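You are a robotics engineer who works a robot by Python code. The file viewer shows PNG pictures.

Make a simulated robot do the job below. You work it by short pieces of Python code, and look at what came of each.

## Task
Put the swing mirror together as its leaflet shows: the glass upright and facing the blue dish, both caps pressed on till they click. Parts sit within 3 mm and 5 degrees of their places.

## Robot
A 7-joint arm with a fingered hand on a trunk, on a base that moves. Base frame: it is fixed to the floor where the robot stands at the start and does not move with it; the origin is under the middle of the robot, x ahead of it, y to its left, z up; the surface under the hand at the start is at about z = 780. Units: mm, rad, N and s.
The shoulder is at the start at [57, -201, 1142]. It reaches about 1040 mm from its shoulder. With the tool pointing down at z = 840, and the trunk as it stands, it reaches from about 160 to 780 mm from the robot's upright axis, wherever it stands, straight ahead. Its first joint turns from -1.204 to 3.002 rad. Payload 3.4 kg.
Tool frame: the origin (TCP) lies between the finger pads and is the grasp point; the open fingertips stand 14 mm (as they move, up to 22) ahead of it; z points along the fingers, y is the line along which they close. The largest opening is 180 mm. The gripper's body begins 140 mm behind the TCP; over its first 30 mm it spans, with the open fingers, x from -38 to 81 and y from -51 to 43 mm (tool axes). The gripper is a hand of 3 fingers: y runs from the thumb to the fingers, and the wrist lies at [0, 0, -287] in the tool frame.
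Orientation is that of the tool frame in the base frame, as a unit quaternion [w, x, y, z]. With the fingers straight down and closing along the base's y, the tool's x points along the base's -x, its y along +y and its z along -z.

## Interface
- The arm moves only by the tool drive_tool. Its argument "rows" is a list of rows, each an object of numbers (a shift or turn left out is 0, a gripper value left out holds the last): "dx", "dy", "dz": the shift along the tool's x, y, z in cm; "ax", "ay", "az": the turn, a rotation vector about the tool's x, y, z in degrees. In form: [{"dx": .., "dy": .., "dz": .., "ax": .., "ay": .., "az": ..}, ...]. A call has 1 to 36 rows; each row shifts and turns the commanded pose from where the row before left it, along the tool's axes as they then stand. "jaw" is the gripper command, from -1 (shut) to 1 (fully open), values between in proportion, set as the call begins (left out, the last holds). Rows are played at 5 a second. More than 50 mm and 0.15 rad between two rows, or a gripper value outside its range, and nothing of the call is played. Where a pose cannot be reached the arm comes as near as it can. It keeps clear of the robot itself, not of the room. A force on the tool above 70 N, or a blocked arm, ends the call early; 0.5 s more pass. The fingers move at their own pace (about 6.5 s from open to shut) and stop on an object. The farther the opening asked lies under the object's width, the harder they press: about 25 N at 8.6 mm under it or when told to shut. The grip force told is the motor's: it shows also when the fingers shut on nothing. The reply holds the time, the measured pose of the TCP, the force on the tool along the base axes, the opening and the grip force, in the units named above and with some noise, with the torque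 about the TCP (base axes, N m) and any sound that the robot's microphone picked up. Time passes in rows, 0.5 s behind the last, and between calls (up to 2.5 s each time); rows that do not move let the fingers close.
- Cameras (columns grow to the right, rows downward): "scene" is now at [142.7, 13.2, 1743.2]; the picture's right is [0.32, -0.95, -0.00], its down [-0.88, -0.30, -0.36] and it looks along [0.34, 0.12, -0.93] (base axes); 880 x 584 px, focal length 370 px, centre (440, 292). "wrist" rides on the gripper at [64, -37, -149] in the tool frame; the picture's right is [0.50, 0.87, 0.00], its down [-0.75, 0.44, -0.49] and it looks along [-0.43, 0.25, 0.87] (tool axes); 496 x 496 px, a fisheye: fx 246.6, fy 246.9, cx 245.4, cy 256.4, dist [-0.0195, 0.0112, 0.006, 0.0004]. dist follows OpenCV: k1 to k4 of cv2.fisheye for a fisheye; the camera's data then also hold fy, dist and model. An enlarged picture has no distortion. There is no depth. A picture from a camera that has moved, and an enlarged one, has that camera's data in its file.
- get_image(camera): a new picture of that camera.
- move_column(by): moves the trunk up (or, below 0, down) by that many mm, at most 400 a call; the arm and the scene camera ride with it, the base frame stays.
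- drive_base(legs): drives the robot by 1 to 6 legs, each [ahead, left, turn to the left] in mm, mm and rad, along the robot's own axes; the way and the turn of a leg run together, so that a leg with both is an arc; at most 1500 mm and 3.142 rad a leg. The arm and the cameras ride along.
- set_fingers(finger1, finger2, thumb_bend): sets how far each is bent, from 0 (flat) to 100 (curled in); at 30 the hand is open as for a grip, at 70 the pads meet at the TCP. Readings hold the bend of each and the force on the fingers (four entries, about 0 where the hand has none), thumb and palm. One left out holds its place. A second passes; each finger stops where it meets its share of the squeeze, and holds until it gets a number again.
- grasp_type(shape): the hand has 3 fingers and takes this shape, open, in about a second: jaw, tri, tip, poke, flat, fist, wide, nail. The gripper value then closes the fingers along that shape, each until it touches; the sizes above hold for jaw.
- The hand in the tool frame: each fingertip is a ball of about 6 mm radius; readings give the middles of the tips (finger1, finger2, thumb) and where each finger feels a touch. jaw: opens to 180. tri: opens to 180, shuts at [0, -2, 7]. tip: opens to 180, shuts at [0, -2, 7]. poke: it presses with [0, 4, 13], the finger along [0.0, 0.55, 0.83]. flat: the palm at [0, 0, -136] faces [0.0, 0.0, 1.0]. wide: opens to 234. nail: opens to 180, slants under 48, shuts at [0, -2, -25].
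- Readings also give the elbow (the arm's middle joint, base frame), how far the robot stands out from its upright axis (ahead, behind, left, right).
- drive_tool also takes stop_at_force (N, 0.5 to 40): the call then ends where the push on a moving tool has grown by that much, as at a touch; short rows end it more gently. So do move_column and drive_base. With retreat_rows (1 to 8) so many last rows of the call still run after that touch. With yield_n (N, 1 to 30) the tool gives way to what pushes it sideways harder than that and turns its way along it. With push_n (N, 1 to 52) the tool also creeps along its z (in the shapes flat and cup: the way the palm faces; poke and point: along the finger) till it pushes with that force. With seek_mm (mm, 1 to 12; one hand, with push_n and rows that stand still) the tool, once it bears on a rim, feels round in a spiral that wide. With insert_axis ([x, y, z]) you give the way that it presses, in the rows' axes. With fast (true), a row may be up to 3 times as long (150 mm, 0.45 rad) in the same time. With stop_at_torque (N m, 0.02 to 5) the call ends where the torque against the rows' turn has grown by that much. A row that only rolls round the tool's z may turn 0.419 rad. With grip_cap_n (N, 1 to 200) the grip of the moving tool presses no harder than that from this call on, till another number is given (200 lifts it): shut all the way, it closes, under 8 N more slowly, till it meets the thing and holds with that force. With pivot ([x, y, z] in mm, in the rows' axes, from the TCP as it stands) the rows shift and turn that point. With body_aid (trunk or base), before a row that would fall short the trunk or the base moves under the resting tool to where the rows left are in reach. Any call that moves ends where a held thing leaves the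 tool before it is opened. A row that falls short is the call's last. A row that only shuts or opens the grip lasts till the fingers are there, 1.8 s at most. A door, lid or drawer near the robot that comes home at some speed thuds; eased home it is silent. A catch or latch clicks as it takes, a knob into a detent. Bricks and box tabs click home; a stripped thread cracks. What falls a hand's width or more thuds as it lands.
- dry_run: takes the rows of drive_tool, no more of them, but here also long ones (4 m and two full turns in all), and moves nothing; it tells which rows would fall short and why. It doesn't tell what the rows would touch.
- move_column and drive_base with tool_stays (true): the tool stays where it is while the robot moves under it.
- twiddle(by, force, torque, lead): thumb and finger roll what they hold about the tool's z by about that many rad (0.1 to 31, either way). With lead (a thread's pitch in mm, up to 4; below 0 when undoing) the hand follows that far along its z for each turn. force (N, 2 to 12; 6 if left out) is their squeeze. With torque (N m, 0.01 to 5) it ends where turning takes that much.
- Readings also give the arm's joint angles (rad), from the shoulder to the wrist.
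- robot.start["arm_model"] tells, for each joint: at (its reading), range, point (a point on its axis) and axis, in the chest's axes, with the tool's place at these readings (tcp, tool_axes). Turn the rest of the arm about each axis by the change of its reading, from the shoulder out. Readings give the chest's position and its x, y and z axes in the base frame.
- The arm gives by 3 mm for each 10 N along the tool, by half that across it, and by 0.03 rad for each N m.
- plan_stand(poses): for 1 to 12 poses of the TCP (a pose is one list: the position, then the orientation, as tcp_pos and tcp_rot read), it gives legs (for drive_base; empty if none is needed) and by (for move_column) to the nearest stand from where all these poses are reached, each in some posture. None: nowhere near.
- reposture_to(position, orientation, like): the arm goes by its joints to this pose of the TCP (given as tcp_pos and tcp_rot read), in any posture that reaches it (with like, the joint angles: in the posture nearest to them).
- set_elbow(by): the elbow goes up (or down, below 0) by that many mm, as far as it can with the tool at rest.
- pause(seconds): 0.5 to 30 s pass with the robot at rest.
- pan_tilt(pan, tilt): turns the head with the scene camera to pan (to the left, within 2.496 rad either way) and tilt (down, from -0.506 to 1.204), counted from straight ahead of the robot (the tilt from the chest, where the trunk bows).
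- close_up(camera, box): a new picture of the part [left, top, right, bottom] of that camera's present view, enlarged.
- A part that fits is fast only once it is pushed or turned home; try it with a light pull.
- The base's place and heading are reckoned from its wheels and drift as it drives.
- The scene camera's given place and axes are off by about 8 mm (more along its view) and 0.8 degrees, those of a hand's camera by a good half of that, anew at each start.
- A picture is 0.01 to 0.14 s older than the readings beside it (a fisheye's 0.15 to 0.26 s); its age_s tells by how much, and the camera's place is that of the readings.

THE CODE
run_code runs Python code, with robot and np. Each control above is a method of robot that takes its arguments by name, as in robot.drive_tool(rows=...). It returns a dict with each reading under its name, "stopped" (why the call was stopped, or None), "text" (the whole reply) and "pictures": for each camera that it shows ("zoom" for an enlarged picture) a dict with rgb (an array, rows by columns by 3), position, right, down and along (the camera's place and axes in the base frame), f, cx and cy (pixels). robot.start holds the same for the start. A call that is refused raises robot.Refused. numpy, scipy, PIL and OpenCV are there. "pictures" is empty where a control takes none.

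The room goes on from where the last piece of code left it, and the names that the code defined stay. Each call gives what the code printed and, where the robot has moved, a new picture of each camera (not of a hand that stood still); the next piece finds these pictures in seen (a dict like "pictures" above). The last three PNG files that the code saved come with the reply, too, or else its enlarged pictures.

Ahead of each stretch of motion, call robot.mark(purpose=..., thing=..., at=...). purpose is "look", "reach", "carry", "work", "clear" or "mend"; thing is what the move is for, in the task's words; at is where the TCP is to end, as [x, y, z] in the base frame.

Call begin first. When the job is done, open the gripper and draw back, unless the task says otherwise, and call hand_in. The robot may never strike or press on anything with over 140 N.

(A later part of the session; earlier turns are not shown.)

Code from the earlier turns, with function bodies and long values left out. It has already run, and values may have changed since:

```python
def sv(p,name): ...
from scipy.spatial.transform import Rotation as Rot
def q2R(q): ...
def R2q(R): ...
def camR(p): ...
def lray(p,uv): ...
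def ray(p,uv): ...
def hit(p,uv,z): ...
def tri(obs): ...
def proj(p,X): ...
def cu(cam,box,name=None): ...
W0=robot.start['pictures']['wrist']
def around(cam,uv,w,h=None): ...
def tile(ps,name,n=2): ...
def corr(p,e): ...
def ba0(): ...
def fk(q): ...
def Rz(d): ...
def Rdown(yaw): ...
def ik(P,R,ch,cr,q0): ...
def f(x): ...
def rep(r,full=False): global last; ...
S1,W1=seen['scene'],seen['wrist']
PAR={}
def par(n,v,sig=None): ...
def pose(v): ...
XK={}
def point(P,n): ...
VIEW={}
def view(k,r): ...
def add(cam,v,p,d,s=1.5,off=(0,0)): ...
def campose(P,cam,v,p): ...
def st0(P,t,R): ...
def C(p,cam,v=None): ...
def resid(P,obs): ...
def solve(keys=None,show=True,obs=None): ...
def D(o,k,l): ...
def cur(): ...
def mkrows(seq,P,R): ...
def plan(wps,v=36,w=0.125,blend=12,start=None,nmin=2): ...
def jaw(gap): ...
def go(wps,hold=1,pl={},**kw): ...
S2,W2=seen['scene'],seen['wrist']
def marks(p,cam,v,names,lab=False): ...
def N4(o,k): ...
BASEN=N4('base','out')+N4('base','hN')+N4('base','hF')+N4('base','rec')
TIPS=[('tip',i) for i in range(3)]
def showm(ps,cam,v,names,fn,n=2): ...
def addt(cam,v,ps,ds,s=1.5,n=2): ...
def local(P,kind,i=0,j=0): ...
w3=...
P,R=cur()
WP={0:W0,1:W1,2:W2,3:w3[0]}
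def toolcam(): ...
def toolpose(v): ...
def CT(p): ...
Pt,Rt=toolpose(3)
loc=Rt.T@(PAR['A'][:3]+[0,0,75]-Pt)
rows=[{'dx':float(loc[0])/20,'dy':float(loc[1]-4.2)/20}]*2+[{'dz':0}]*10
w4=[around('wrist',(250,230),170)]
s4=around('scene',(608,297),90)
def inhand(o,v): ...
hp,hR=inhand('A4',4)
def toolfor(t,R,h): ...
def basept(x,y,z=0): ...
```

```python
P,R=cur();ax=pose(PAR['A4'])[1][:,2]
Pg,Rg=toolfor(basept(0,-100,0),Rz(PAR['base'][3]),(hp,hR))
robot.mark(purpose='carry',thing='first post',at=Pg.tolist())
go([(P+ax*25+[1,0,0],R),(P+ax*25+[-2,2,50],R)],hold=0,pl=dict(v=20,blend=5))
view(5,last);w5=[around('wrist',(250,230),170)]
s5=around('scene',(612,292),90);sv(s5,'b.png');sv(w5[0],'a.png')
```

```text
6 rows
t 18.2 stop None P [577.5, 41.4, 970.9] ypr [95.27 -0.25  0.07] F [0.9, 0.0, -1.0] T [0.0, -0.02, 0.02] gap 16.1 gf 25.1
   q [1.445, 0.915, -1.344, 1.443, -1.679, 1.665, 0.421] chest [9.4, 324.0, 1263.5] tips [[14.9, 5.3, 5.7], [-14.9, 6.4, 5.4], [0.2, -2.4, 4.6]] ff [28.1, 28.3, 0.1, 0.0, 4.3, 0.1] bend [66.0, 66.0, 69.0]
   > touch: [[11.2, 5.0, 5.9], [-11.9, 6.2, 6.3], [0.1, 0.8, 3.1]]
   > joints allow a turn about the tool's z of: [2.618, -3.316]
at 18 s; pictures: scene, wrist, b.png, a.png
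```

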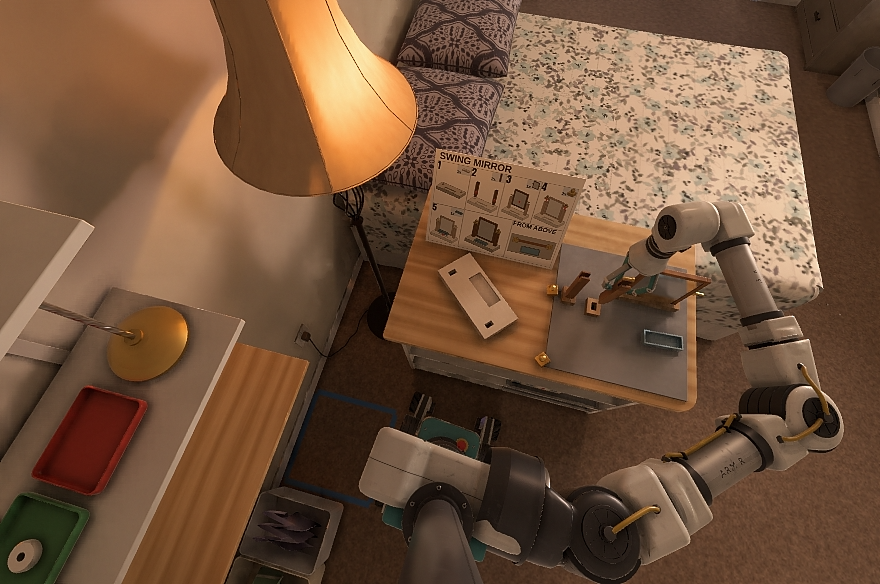

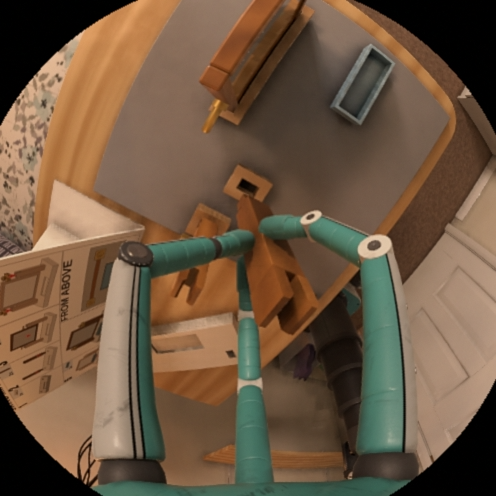

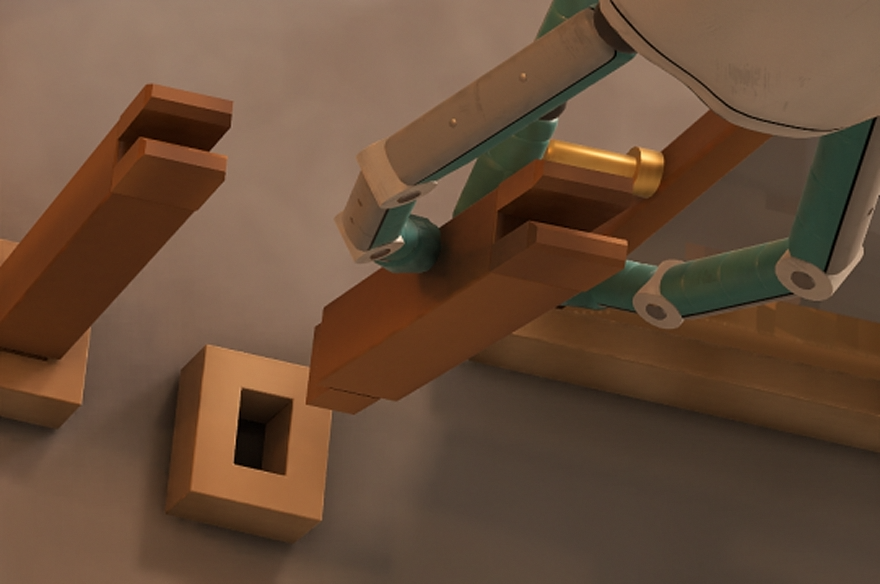

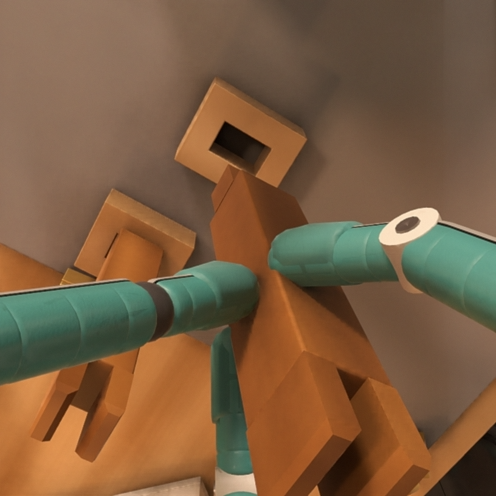

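```python
Pg,Rg=toolfor(basept(0,-100,32),Rz(PAR['base'][3]),(hp,hR))
P,R=cur()
go([(np.r_[Pg[:2]+[12,-22],962],Rg),(Pg,Rg)],hold=2,pl=dict(blend=18))
view(6,last);w6=[around('wrist',(250,230),170),around('wrist',(250,195),70),cu('wrist',[70,130,330,390])];WP[6]=w6[0]
Pt,Rt=toolpose(6);par('A6',np.r_[Pt+Rt@hp,Rot.from_matrix(Rt@hR).as_euler('zyx',degrees=True)])
par('ten',[11.3,6.5,20],[1,1,5]);XK['tn']=lambda P,i,j:[i*P['ten'][0],j*P['ten'][1],-P['ten'][2]]
showm(w6,'w',6,N4('A6','sh')+N4('A6','sl')+N4('A6','tn')+BASEN,'a.png')
s6=around('scene',proj(C(seen['scene'],'s'),basept(0,-100,50)),100);showm([s6],'s',6,N4('A6','sh')+N4('A6','sl')+N4('A6','tn')+BASEN,'b.png',1)
```

```text
14 rows
t 21.6 stop None P [435.6, 311.3, 924.4] ypr [52.17  0.31  6.15] F [0.3, -0.6, -0.1] T [-0.05, 0.0, 0.01] gap 15.2 gf 25.0
   q [1.332, 0.548, -1.384, 1.78, -1.684, 1.637, 1.869] chest [9.8, 326.3, 1263.6] tips [[14.9, 5.3, 5.7], [-14.9, 6.4, 5.4], [0.2, -3.0, 5.5]] ff [28.0, 28.1, 0.1, 0.1, 3.5, 0.0] bend [66.0, 66.0, 74.0]
   > mean force: [0.03, 0.1, -0.67]
   > touch: [[11.9, 5.3, 5.6], [-12.0, 6.4, 5.8], [0.6, 0.8, 3.9]]
   > joints allow a turn about the tool's z of: [1.047, -4.712]
0 {('A6', 'sh', -1, -1): (296, 201), ('A6', 'sh', -1, 1): (263, 251), ('A6', 'sh', 1, -1): (244, 172), ('A6', 'sh', 1, 1): (212, 225), ('A6', 'sl', -1, -1): (390, 390), ('A6', 'sl', -1, 1): (328, 463), ('A6', 'sl', 1, -1): (302, 349), ('A6', 'sl', 1, 1): (243, 429), ('A6', 'tn', -1, -1): (280, 194), ('A6', 'tn', -1, 1): (263, 221), ('A6', 'tn', 1, -1): (232, 167), ('A6', 'tn', 1, 1): (215, 195), ('base', 'out', -1, -1): (356, 166), ('base', 'out', 1, -1): (90, 5), ('base', 'hN', -1, -1): (281, 186), ('base', 'hN', -1, 1): (262, 215), ('base', 'hN', 1, -1): (230, 157), ('base', 'hN', 1, 1): (212, 187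), ('base', 'hF', -1, -1): (84, 493), ('base', 'hF', 1, -1): (41, 479), ('base', 'rec', -1, -1): (133, 240), ('base', 'rec', -1, 1): (35, 420), ('base', 'rec', 1, -1): (36, 193)}
1 {('A6', 'sh', -1, -1): (873, 343), ('A6', 'sh', -1, 1): (791, 469), ('A6', 'sh', 1, -1): (742, 270), ('A6', 'sh', 1, 1): (663, 402), ('A6', 'tn', -1, -1): (834, 325), ('A6', 'tn', -1, 1): (791, 392), ('A6', 'tn', 1, -1): (712, 257), ('A6', 'tn', 1, 1): (671, 328), ('base', 'hN', -1, -1): (835, 304), ('base', 'hN', -1, 1): (788, 377), ('base', 'hN', 1, -1): (707, 231), ('base', 'hN', 1, 1): (661, 308)}
2 {('A6', 'sh', -1, -1): (382, 671), ('A6', 'sh', -1, 1): (364, 697), ('A6', 'sh', 1, -1): (354, 655), ('A6', 'sh', 1, 1): (337, 683), ('A6', 'sl', -1, -1): (432, 771), ('A6', 'sl', -1, 1): (399, 809), ('A6', 'sl', 1, -1): (385, 749), ('A6', 'sl', 1, 1): (354, 791), ('A6', 'tn', -1, -1): (374, 667), ('A6', 'tn', -1, 1): (364, 681), ('A6', 'tn', 1, -1): (348, 652), ('A6', 'tn', 1, 1): (339, 667), ('base', 'out', -1, -1): (414, 652), ('base', 'out', -1, 1): (275, 854), ('base', 'out', 1, -1): (273, 566), ('base', 'out', 1, 1): (163, 820), ('base', 'hN', -1, -1): (374, 662), ('base', 'hN', -1, 1): (364, 678), ('base', 'hN', 1, -1): (347, 647), ('base', 'hN', 1, 1): (337, 663), ('base', 'hF', -1, -1): (270, 826), ('base', 'hF', -1, 1): (264, 835), ('base', 'hF', 1, -1): (246, 818), ('base', 'hF', 1, 1): (241, 827), ('base', 'rec', -1, -1): (296, 691), ('base', 'rec', -1, 1): (243, 787), ('base', 'rec', 1, -1): (244, 666), ('base', 'rec', 1, 1): (197, 770)}
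0 {('A6', 'sh', -1, -1): (433, 355), ('A6', 'sh', -1, 1): (393, 298), ('A6', 'sh', 1, -1): (491, 320), ('A6', 'sh', 1, 1): (450, 263), ('A6', 'sl', -1, -1): (483, 240), ('A6', 'sl', -1, 1): (437, 175), ('A6', 'sl', 1, -1): (549, 200), ('A6', 'sl', 1, 1): (502, 135), ('A6', 'tn', -1, -1): (417, 361), ('A6', 'tn', -1, 1): (395, 329), ('A6', 'tn', 1, -1): (473, 326), ('A6', 'tn', 1, 1): (451, 294), ('base', 'out', -1, -1): (388, 468), ('base', 'out', 1, -1): (680, 286), ('base', 'hN', -1, -1): (407, 377), ('base', 'hN', -1, 1): (382, 341), ('base', 'hN', 1, -1): (468, 339), ('base', 'hN', 1, 1): (443, 303), ('base', 'rec', -1, -1): (424, 189), ('base', 'rec', 1, -1): (529, 126)}
at 22 s; pictures: scene, wrist, a.png, b.png
```

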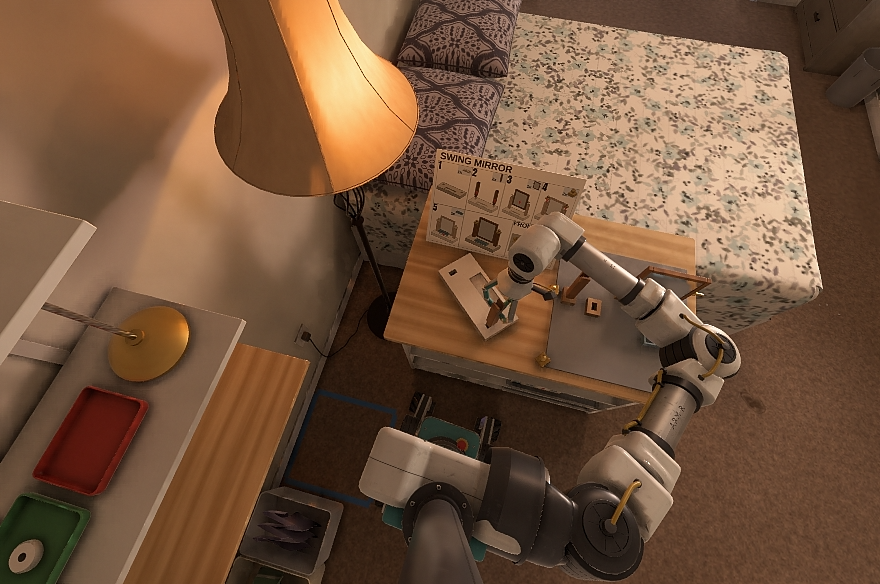

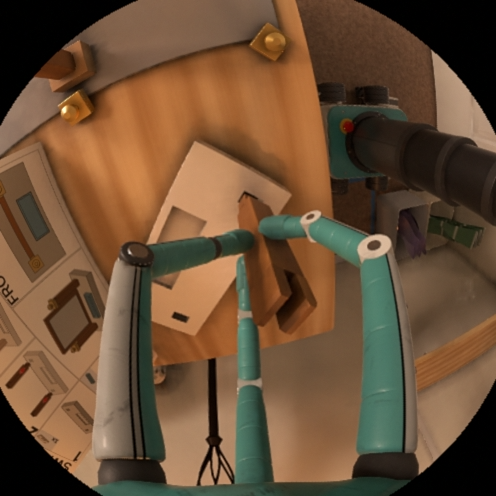

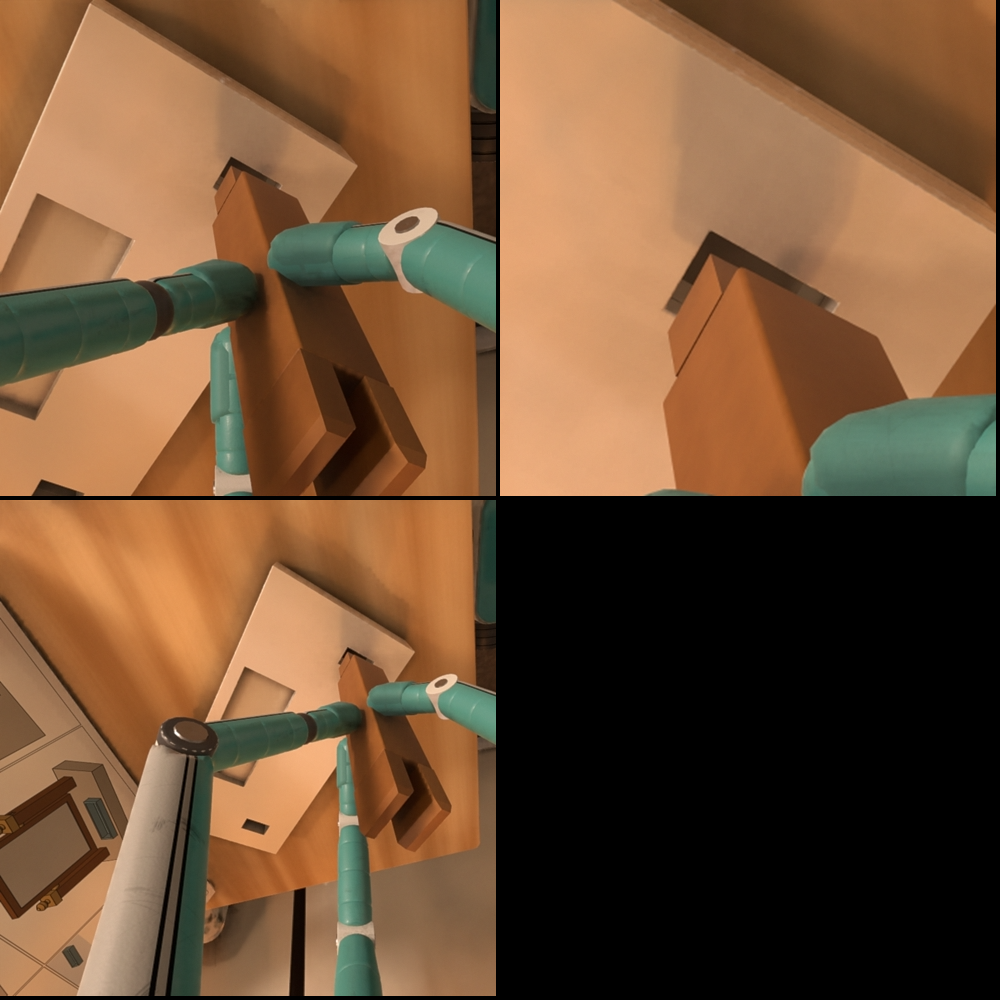

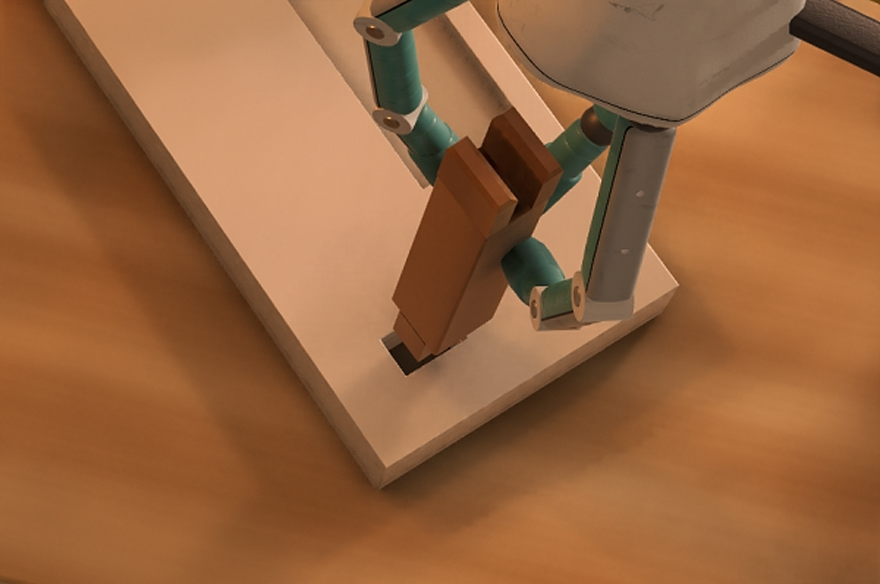

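```python
addt('w',6,w6,[{**D('A6','sl',{(1,-1):(302,348),(-1,-1):(390,387)}),**D('base','out',{(-1,-1):(358,166),(1,-1):(91,4)}),**D('base','rec',{(-1,-1):(135,240),(-1,1):(36,420),(1,-1):(37,193)}),**D('base','hF',{(1,-1):(41,479)})},
 {**D('A6','sh',{(1,-1):(740,265),(-1,-1):(877,337),(1,1):(663,402)}),**D('A6','tn',{(1,-1):(713,253),(1,1):(668,329)}),**D('base','hN',{(-1,-1):(840,302),(1,-1):(711,229),(1,1):(664,308)})},
 {**D('base','out',{(-1,1):(275,854)})}])
add('s',6,s6,{**D('A6','sh',{(-1,-1):(435,357),(-1,1):(391,299),(1,-1):(493,318)}),**D('A6','sl',{(-1,-1):(485,240),(-1,1):(437,174)}),**D('A6','tn',{(-1,-1):(417,362),(-1,1):(393,329)}),**D('base','out',{(-1,-1):(386,467),(1,-1):(679,285)}),**D('base','hN',{(-1,-1):(406,377),(-1,1):(380,340),(1,-1):(467,338)})})
solve(show=['w','s','base','A6','ten','B','psh','bsh'])
def rel(o,ref='base'):
    t,R=pose(PAR[ref]);a,b=pose(PAR[o]);return R.T@(a-t),Rot.from_matrix(R.T@b).as_euler('zyx',degrees=True)
print(rel('A6'),PAR['w6'],toolpose(6)[0],cur()[0])
w6c=[around('wrist',(270,42),55),around('wrist',(75,107),55)];showm(w6c,'w',6,N4('c1','ct')+N4('c2','ct')+[('c1','knob'),('c2','knob')],'a.png')
```

```text
cost 108.9 n 526 bad [('w', 0, ('A', 'sh', -1, 1), [4.6, 1.5]), ('w', 1, ('B', 'sl', 1, 1), [-1.5, 5.2]), ('w', 3, ('base', 'rec', -1, -1), [0.8, 4.2])]
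s [ -0.39 -13.37  12.98   1.06  -0.05  -0.23] +- [1.67 1.98 1.76 0.11 0.08 0.12]
w [-1.01 -1.02 -0.2   0.16 -0.21  0.32] +- [0.48 0.53 0.81 0.08 0.08 0.11]
base [483.77 398.32 812.3  -38.87] +- [0.59 0.59 1.05 0.12]
bsh [129.68 -35.72  83.6   99.93  12.52   7.45  30.32  73.93  55.78] +- [0.3  0.22 0.28 0.23 0.09 0.09 0.23 0.26 0.19]
B [592.05 116.42 811.78   5.31   0.07   0.05] +- [0.41 0.42 0.98 0.43 0.11 0.11]
psh [ 11.47  11.65 115.75 148.     0.2 ] +- [ 0.08  0.08  0.42 30.    0.09]
A6 [422.02 318.76 845.1  -37.45   0.27   0.07] +- [0.55 0.58 1.08 0.4  0.13 0.15]
ten [11.81  6.91 18.97] +- [0.28 0.16 0.84]
(array([   1.83, -100.7 ,   32.8 ]), array([ 1.42,  0.25, -0.11])) [-0.08 -0.02  0.13  0.   -0.   -0.  ] [434.72 310.95 923.99] [435.6 311.3 924.4]
0 {('c1', 'ct', -1, -1): (226, 113), ('c1', 'ct', -1, 1): (339, 255), ('c1', 'ct', 1, -1): (137, 319), ('c1', 'ct', 1, 1): (247, 432), ('c1', 'knob'): (263, 280)}
1 {('c2', 'ct', -1, -1): (784, 195), ('c2', 'ct', -1, 1): (911, 354), ('c2', 'ct', 1, -1): (673, 250), ('c2', 'ct', 1, 1): (811, 400), ('c2', 'knob'): (763, 330)}
at 22 s; pictures: a.png
```

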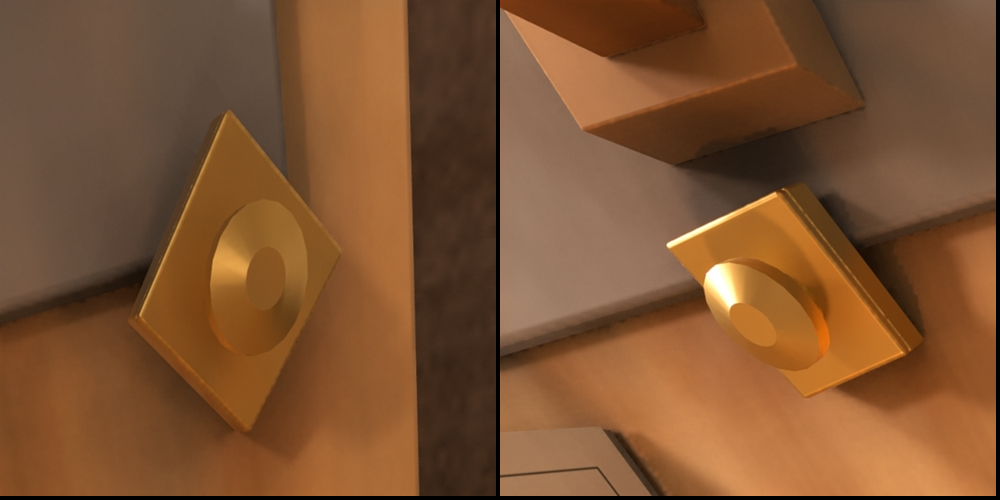

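```python
addt('w',6,w6c,[{**D('c1','ct',{(-1,-1):(229,112),(-1,1):(342,253),(1,-1):(139,318),(1,1):(249,431)}),('c1','knob'):(266,278)},{**D('c2','ct',{(-1,-1):(779,192),(-1,1):(906,352),(1,-1):(668,246),(1,1):(806,397)}),('c2','knob'):(754,324)}],2.5)
h=inhand('A6',6);Rb=Rz(PAR['base'][3])
rows=plan([toolfor(basept(0,-99.93,24),Rb,h)],start=toolpose(6),v=8,nmin=3)
rows+=plan([toolfor(basept(0,-99.93,-1.5),Rb,h)],start=toolfor(basept(0,-99.93,24),Rb,h),v=4.5)
print(len(rows));rep(robot.drive_tool(rows=rows,stop_at_force=4))
print(toolfor(basept(0,-99.93,0),Rb,h)[0])
def look(v,X,ws=70,ss=80):
    view(v,last);w=[around('wrist',(250,230),170)];WP[v]=w[0];w.append(around('wrist',proj(C({**W2,**{k:w[0][k] for k in('position','right','down','along')}},'w'),X),ws))
    sp=robot.get_image(camera='scene')['pictures']['scene'];s_=around('scene',proj(C(sp,'s'),X),ss);tile(w,'a.png');sv(s_,'b.png');return w,s_
w7,s7=look(7,basept(0,-100,20))
```

```text
11
t 24.7 stop stopped in row 11: the force on the tool changed by as much as was asked; the commanded pose now lies on the row's line, as far along as the tool got P [434.2, 313.6, 891.4] ypr [50.77  0.06  5.49] F [-0.5, 0.2, 0.7] T [-0.01, -0.01, -0.01] gap 15.2 gf 25.0
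   q [1.288, 0.548, -1.412, 1.777, -1.742, 1.593, 1.89] chest [9.6, 326.3, 1263.5] tips [[14.9, 5.3, 5.7], [-14.9, 6.4, 5.4], [0.2, -3.0, 5.5]] ff [28.1, 28.3, 0.0, 0.1, 3.3, 0.0] bend [66.0, 66.0, 74.0]
   > touch: [[11.5, 5.1, 5.9], [-12.7, 5.9, 6.4], [-0.5, 1.0, 4.8]]
   > joints allow a turn about the tool's z of: [1.047, -4.887]
   > stopped in row 11: the force on the tool changed by as much as was asked; the commanded pose now lies on the row's line, as far along as the tool got
[433.21 312.49 891.26]
at 25 s; pictures: scene, wrist, a.png, b.png
```

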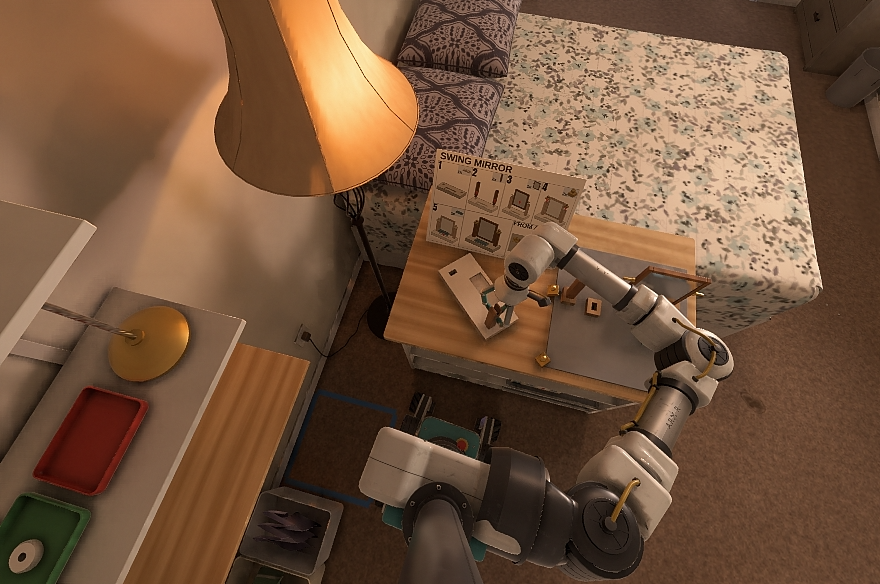

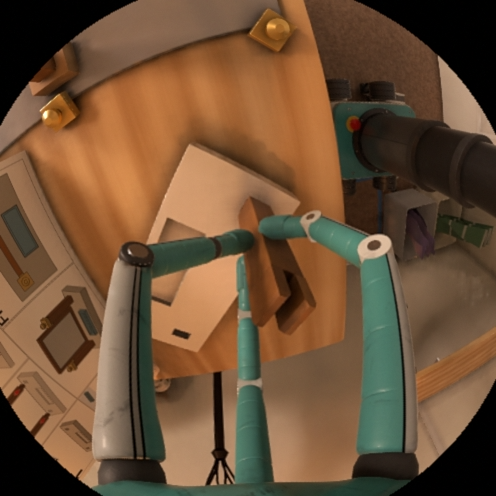

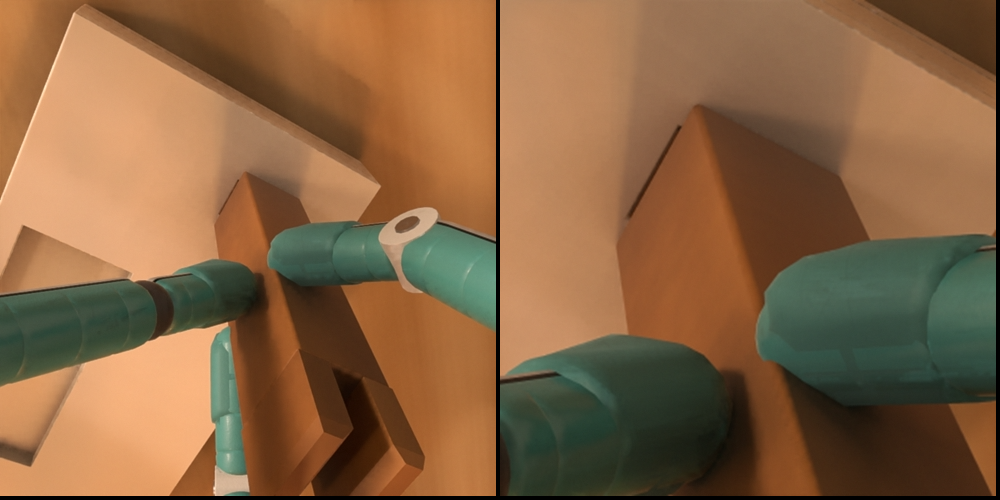

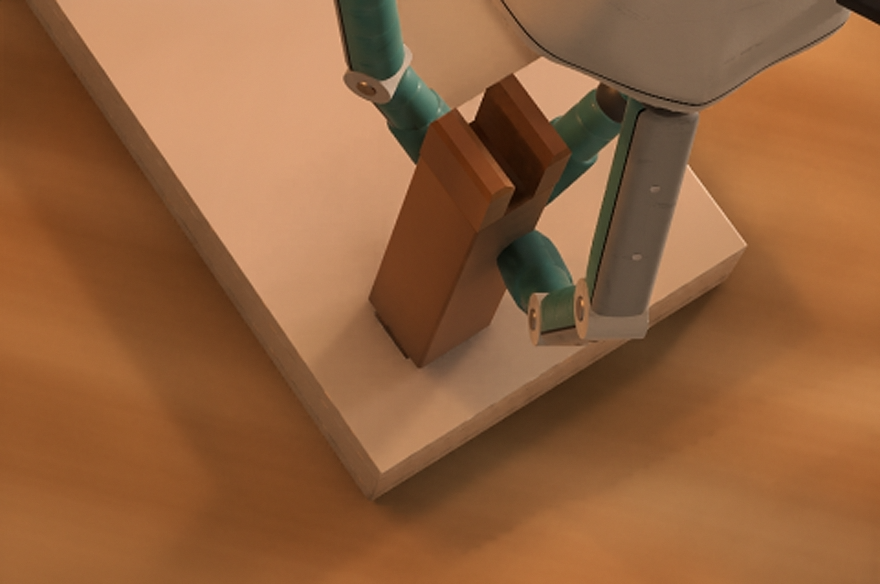

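```python
def wrows(d,n,R=None):
    R=cur()[1] if R is None else R
    t=R.T@np.array(d,float)/10/n;return [dict(dx=float(t[0]),dy=float(t[1]),dz=float(t[2]))]*n
H=[{'dz':0}]
robot.mark(purpose='work',thing='first post',at=(cur()[0]-[0,0,1]).tolist())
rep(robot.drive_tool(rows=wrows([0,0,-3.5],3),stop_at_force=12))
w8,s8=look(8,basept(0,-100,20))
```

```text
t 25.6 stop None P [434.2, 313.6, 890.9] ypr [50.77 -0.04  5.44] F [-0.2, 0.2, 5.8] T [0.05, 0.01, -0.01] gap 15.3 gf 24.7
   q [1.286, 0.548, -1.41, 1.775, -1.742, 1.59, 1.887] chest [9.2, 325.2, 1264.1] tips [[14.9, 5.3, 5.7], [-14.9, 6.4, 5.4], [0.2, -3.0, 5.5]] ff [28.8, 28.8, 0.0, 0.0, 3.4, 0.0] bend [66.0, 66.0, 74.0]
   > touch: [[12.2, 5.5, 5.2], [-11.4, 5.6, 6.3], [-0.3, 0.4, 5.0]]
   > joints allow a turn about the tool's z of: [1.047, -4.887]
at 26 s; pictures: scene, wrist, a.png, b.png
```

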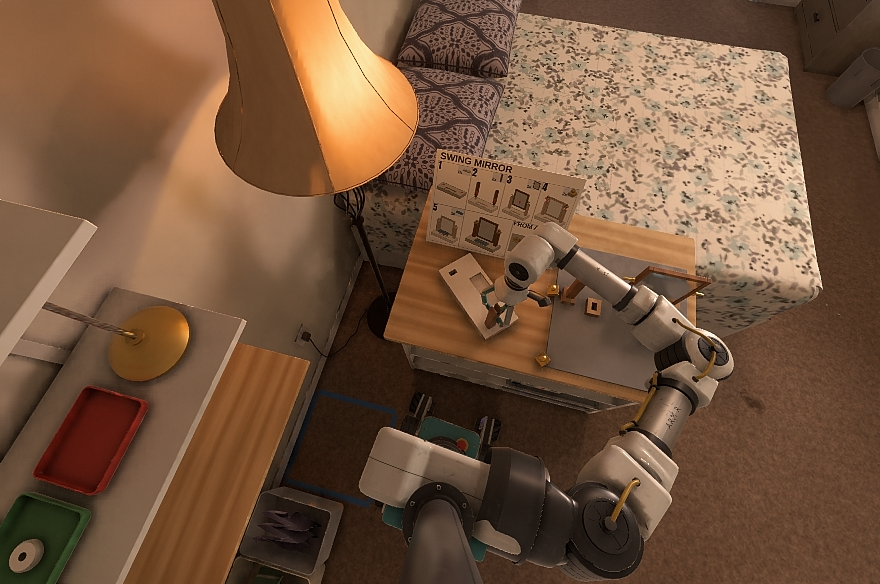

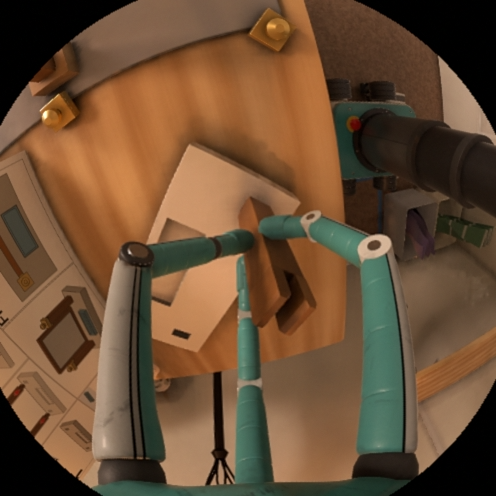

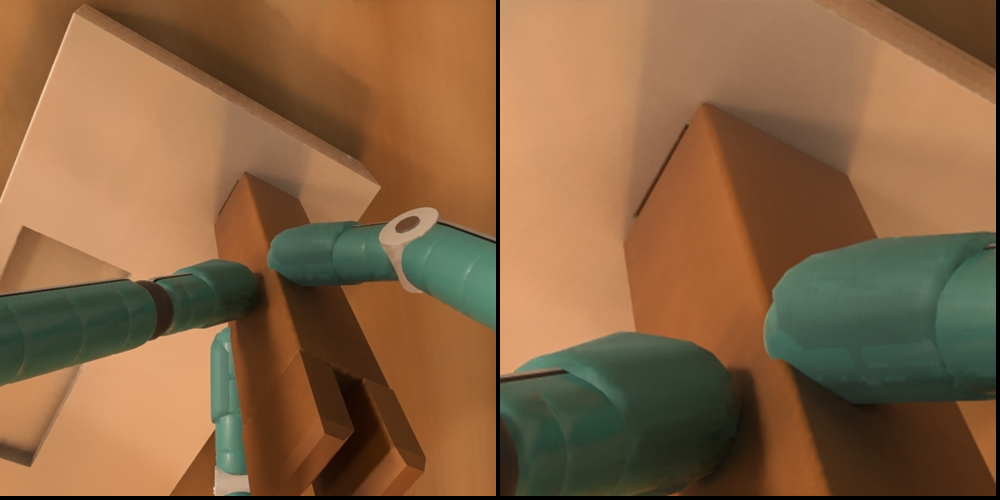

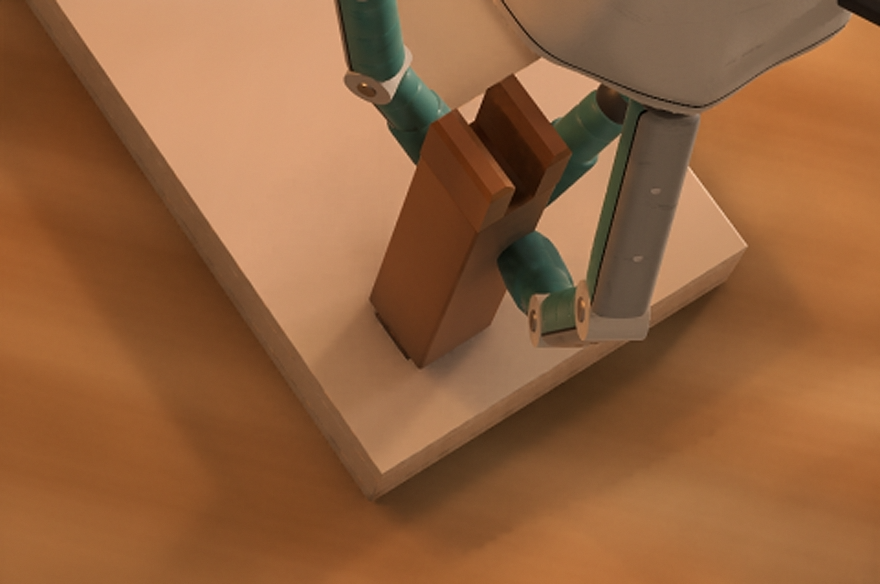

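```python
P,R=cur()
robot.mark(purpose='clear',thing='first post',at=[float(P[0]-5),float(P[1]+4),990])
rep(robot.drive_tool(rows=wrows([0,0,2.5],2)+H*3,jaw=jaw(64)))
yB=PAR['B'][3];eB=np.array([np.cos(np.radians(yB)),np.sin(np.radians(yB)),0])
gB=np.r_[PAR['B'][:2],895]+11.6*eB
robot.mark(purpose='reach',thing='second post',at=gB.tolist())
P,R=cur()
if last['finger_gap']>40:
    go([([P[0]-5,P[1]+4,995],R),([gB[0],gB[1],995],90+yB),(gB,90+yB)],hold=2,pl=dict(blend=12))
    view(9,last);w9=[around('wrist',(250,230),170),around('wrist',(200,385),190)];WP[9]=w9[0]
    showm(w9,'w',9,N4('B','sh')+N4('B','sl')+BASEN,'a.png')
```

```text
t 27.2 stop None P [433.1, 311.6, 888.6] ypr [50.77  0.06  5.49] F [-0.1, 0.5, -0.3] T [-0.05, -0.04, -0.02] gap 65.3 gf 0.0
   q [1.286, 0.548, -1.412, 1.777, -1.744, 1.59, 1.89] chest [9.6, 325.9, 1264.8] tips [[34.1, 18.8, 6.8], [-33.8, 19.1, 6.5], [-0.5, -38.2, 6.6]] ff [0.0, 0.1, 0.0, 0.0, 0.0, 0.0] bend [56.0, 55.0, 56.0]
   > mean force: [0.22, 0.06, -0.01]
   > joints allow a turn about the tool's z of: [1.047, -4.887]
18 rows
t 31.3 stop None P [603.4, 118.6, 894.8] ypr [95.27  0.08  0.08] F [0.8, -0.6, -0.1] T [0.01, 0.01, 0.01] gap 64.6 gf 0.0
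   q [1.346, 0.731, -1.363, 1.342, -1.765, 1.566, 0.501] chest [11.3, 324.2, 1263.2] tips [[34.1, 18.8, 6.8], [-33.8, 19.1, 6.5], [-0.5, -38.2, 6.6]] ff [0.0, 0.0, 0.0, 0.0, 0.1, 0.0] bend [56.0, 56.0, 56.0]
   > mean force: [0.12, 0.1, -0.25]
   > joints allow a turn about the tool's z of: [2.443, -3.491]
0 {('B', 'sh', -1, -1): (310, 204), ('B', 'sh', -1, 1): (277, 254), ('B', 'sh', 1, -1): (257, 174), ('B', 'sh', 1, 1): (226, 226), ('B', 'sl', -1, -1): (367, 374), ('B', 'sl', -1, 1): (307, 448), ('B', 'sl', 1, -1): (275, 327), ('B', 'sl', 1, 1): (219, 408)}
1 {('B', 'sl', -1, 1): (909, 16), ('base', 'out', -1, -1): (937, 146), ('base', 'out', -1, 1): (720, 182), ('base', 'out', 1, -1): (912, 71), ('base', 'out', 1, 1): (664, 120), ('base', 'hN', -1, -1): (912, 136), ('base', 'hN', -1, 1): (898, 139), ('base', 'hN', 1, -1): (906, 122), ('base', 'hN', 1, 1): (892, 125), ('base', 'hF', -1, -1): (740, 166), ('base', 'hF', -1, 1): (728, 168), ('base', 'hF', 1, -1): (729, 154), ('base', 'hF', 1, 1): (717, 156), ('base', 'rec', -1, -1): (853, 120), ('base', 'rec', -1, 1): (753, 139), ('base', 'rec', 1, -1): (840, 93), ('base', 'rec', 1, 1): (734, 113)}
at 31 s; pictures: scene, wrist, a.png
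```

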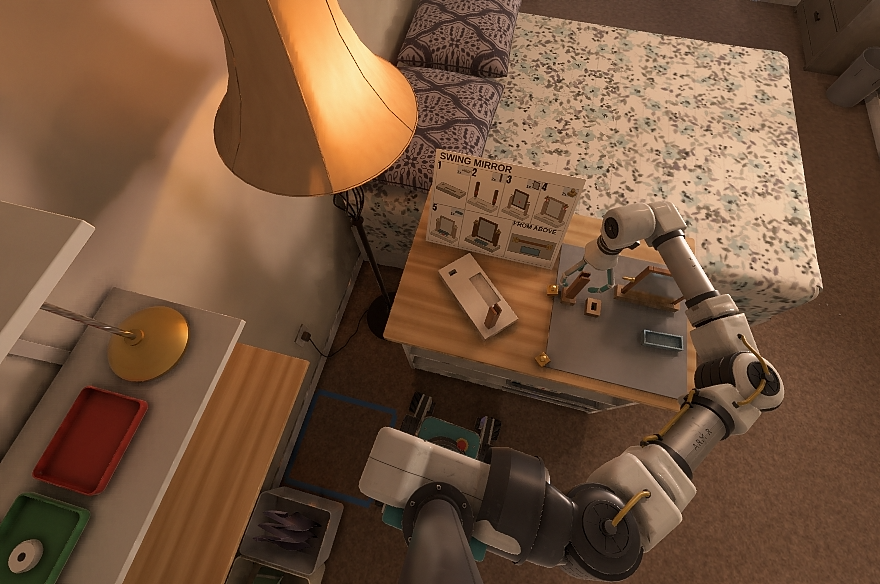

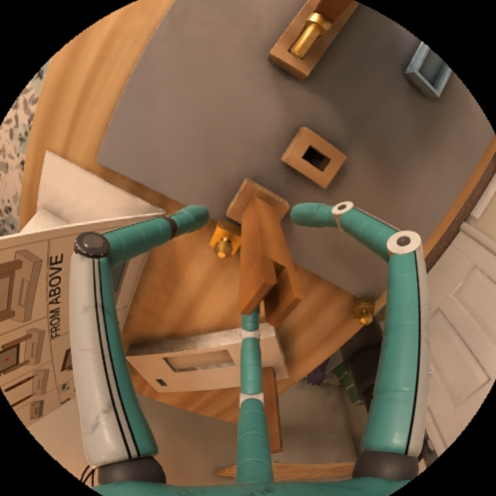

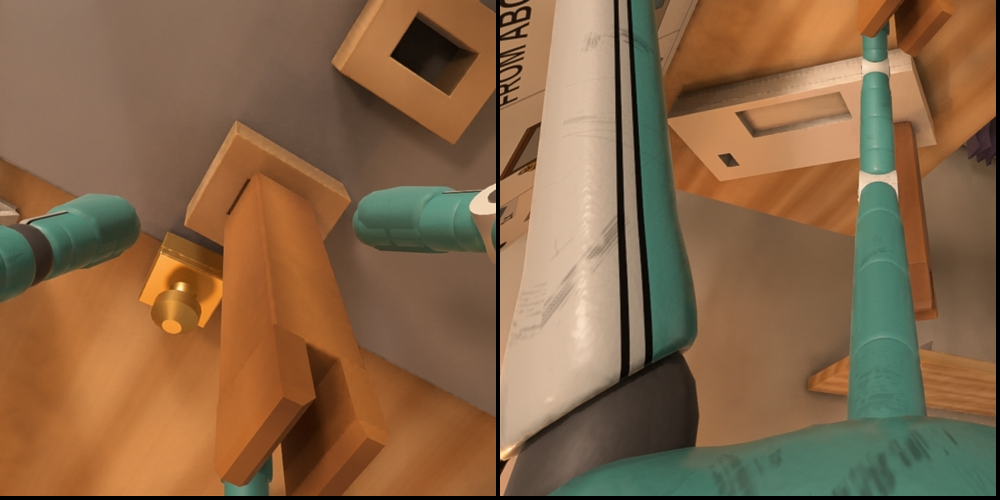

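```python
add('w',9,w9[0],{**D('B','sh',{(1,-1):(257,172),(-1,-1):(310,203)}),**D('B','sl',{(1,-1):(274,324),(-1,-1):(367,371)}),('c2','knob'):(173,326),**D('c2','ct',{(1,1):(139,299),(-1,1):(203,328)})})
add('w',9,w9[1],{**D('base','out',{(-1,-1):(937,145),(-1,1):(720,181)}),**D('base','rec',{(-1,-1):(853,119),(-1,1):(753,138),(1,-1):(840,92),(1,1):(734,112)})},off=(500,0))
solve(['w9'],show=[])
Pt,Rt=toolpose(9);loc=Rt.T@(PAR['B'][:3]+[0,0,75]-Pt);print(loc)
rep(robot.drive_tool(rows=[{'dx':float(loc[0])/20,'dy':float(loc[1]-11.8)/20}]*2+H*7,jaw=-1))
view(10,last);w10=[around('wrist',(250,230),170)];WP[10]=w10[0]
showm(w10,'w',10,N4('B','sh')+N4('B','sl'),'a.png',1)
```

```text
cost 108.1 n 572 bad [('w', 0, ('A', 'sh', -1, 1), [4.6, 1.5]), ('w', 1, ('B', 'sl', 1, 1), [-1.5, 5.2]), ('w', 3, ('base', 'rec', -1, -1), [0.8, 4.2]), ('w', 6, ('c2', 'knob'), [8.6, 5.6]), ('w', 9, ('c2', 'knob'), [-0.4, 3.4])]
[ 2.15 11.81  7.75]
t 33.6 stop None P [604.3, 116.6, 895.4] ypr [95.27  0.08 -0.08] F [-0.4, 0.6, -0.2] T [0.02, 0.02, -0.01] gap 15.3 gf 0.1
   q [1.346, 0.733, -1.363, 1.342, -1.765, 1.564, 0.497] chest [11.2, 324.2, 1263.2] tips [[18.1, 10.0, 6.9], [-17.8, 10.7, 7.8], [0.0, -8.3, 8.4]] ff [0.0, 0.1, 0.0, 0.0, 0.1, 0.0] bend [64.0, 63.0, 70.0]
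   > mean force: [-0.15, -0.01, -0.04]
   > joints allow a turn about the tool's z of: [2.443, -3.491]
0 {('B', 'sh', -1, -1): (305, 208), ('B', 'sh', -1, 1): (272, 258), ('B', 'sh', 1, -1): (252, 178), ('B', 'sh', 1, 1): (221, 230), ('B', 'sl', -1, -1): (359, 380), ('B', 'sl', -1, 1): (300, 454), ('B', 'sl', 1, -1): (266, 334), ('B', 'sl', 1, 1): (211, 414)}
at 34 s; pictures: scene, wrist, a.png
```

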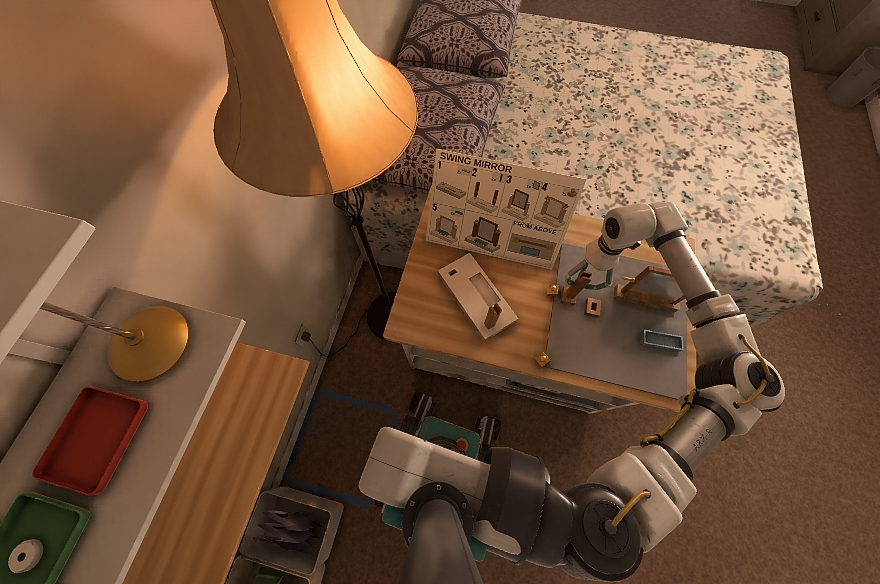

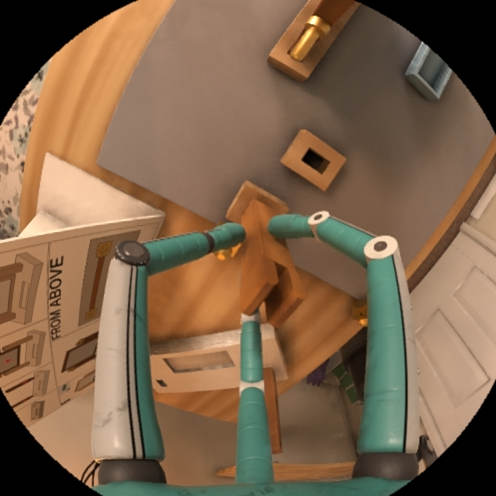

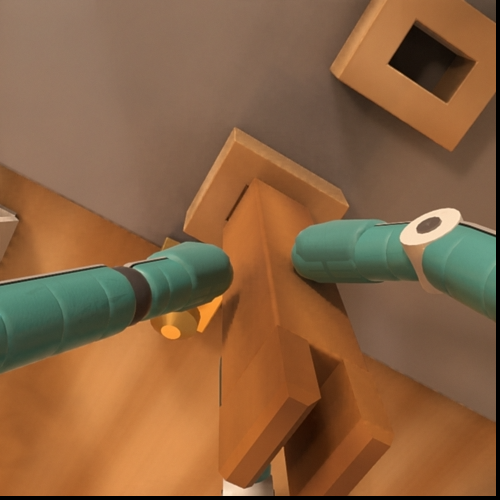

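```python
rep(robot.drive_tool(rows=H*3))
view(10,last);w10=[around('wrist',(250,230),170)];WP[10]=w10[0]
showm(w10,'w',10,N4('B','sh')+N4('B','sl'),'a.png',1)
```

```text
t 35.1 stop stopped in row 3: the held thing left the tool; the commanded pose is now the measured one P [606.7, 116.8, 894.5] ypr [95.27  0.    0.  ] F [3.3, 0.4, 0.0] T [0.0, 0.03, -0.02] gap 0.2 gf 24.6
   q [1.347, 0.731, -1.361, 1.337, -1.765, 1.566, 0.494] chest [11.0, 324.1, 1264.0] tips [[-14.5, -9.4, -3.9], [21.0, -19.6, -10.2], [0.4, 27.6, -6.9]] ff [0.0, 0.0, 0.0, 0.0, 0.1, 0.0] bend [78.0, 81.0, 77.0]
   > mean force: [1.81, 0.4, -0.41]
   > joints allow a turn about the tool's z of: [2.443, -3.491]
   > stopped in row 3: the held thing left the tool; the commanded pose is now the measured one
0 {('B', 'sh', -1, -1): (310, 209), ('B', 'sh', -1, 1): (278, 258), ('B', 'sh', 1, -1): (258, 179), ('B', 'sh', 1, 1): (227, 231), ('B', 'sl', -1, -1): (366, 379), ('B', 'sl', -1, 1): (307, 452), ('B', 'sl', 1, -1): (275, 333), ('B', 'sl', 1, 1): (221, 412)}
at 35 s; pictures: scene, wrist, a.png
```

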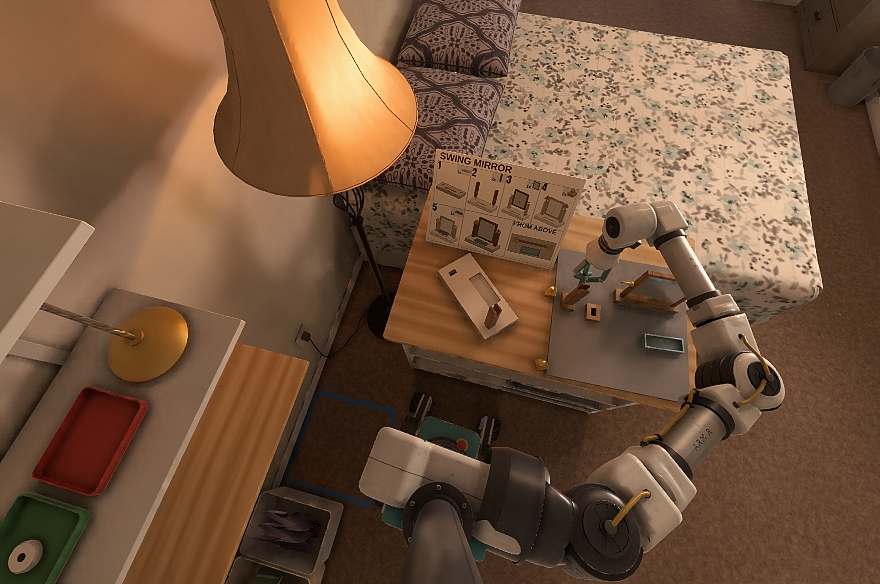

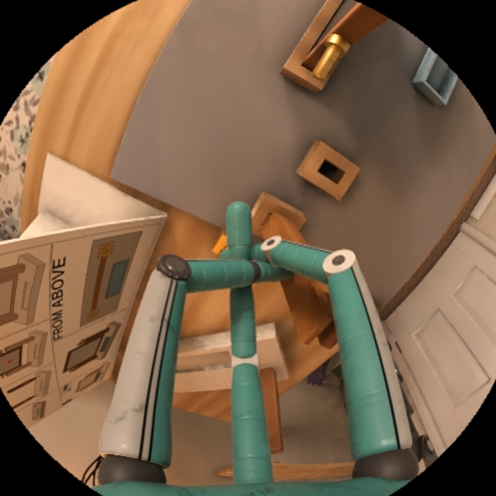

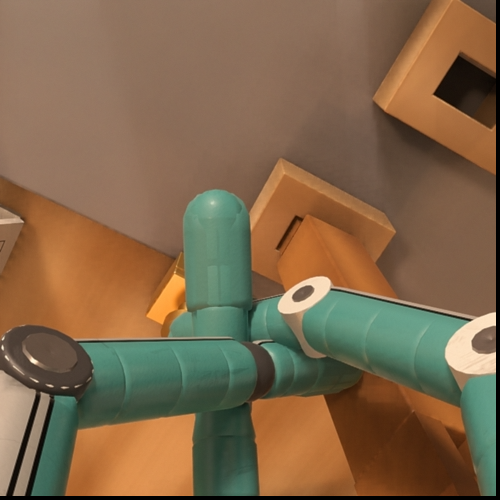

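```python
S10=seen['scene']
s10=[around('scene',(545,362),70),cu('scene',[535,255,635,321])];showm(s10,'s',10,N4('c1','ct')+N4('c2','ct')+[('c1','knob'),('c2','knob')]+N4('B','sh')+N4('B','sl'),'b.png',1)
s10b=cu('scene',[520,230,730,420],'c.png')
```

```text
0 {('c1', 'ct', -1, -1): (512, 275), ('c1', 'ct', -1, 1): (399, 354), ('c1', 'ct', 1, -1): (424, 167), ('c1', 'ct', 1, 1): (313, 244), ('c1', 'knob'): (409, 234)}
1 {('c2', 'ct', -1, -1): (201, 930), ('c2', 'ct', -1, 1): (108, 931), ('c2', 'ct', 1, -1): (204, 849), ('c2', 'ct', 1, 1): (111, 851), ('c2', 'knob'): (150, 864), ('B', 'sh', -1, -1): (337, 974), ('B', 'sh', -1, 1): (269, 959), ('B', 'sh', 1, -1): (344, 914), ('B', 'sh', 1, 1): (277, 899), ('B', 'sl', -1, -1): (461, 840), ('B', 'sl', -1, 1): (384, 823), ('B', 'sl', 1, -1): (468, 774), ('B', 'sl', 1, 1): (392, 757)}
at 38 s; pictures: b.png, c.png
```

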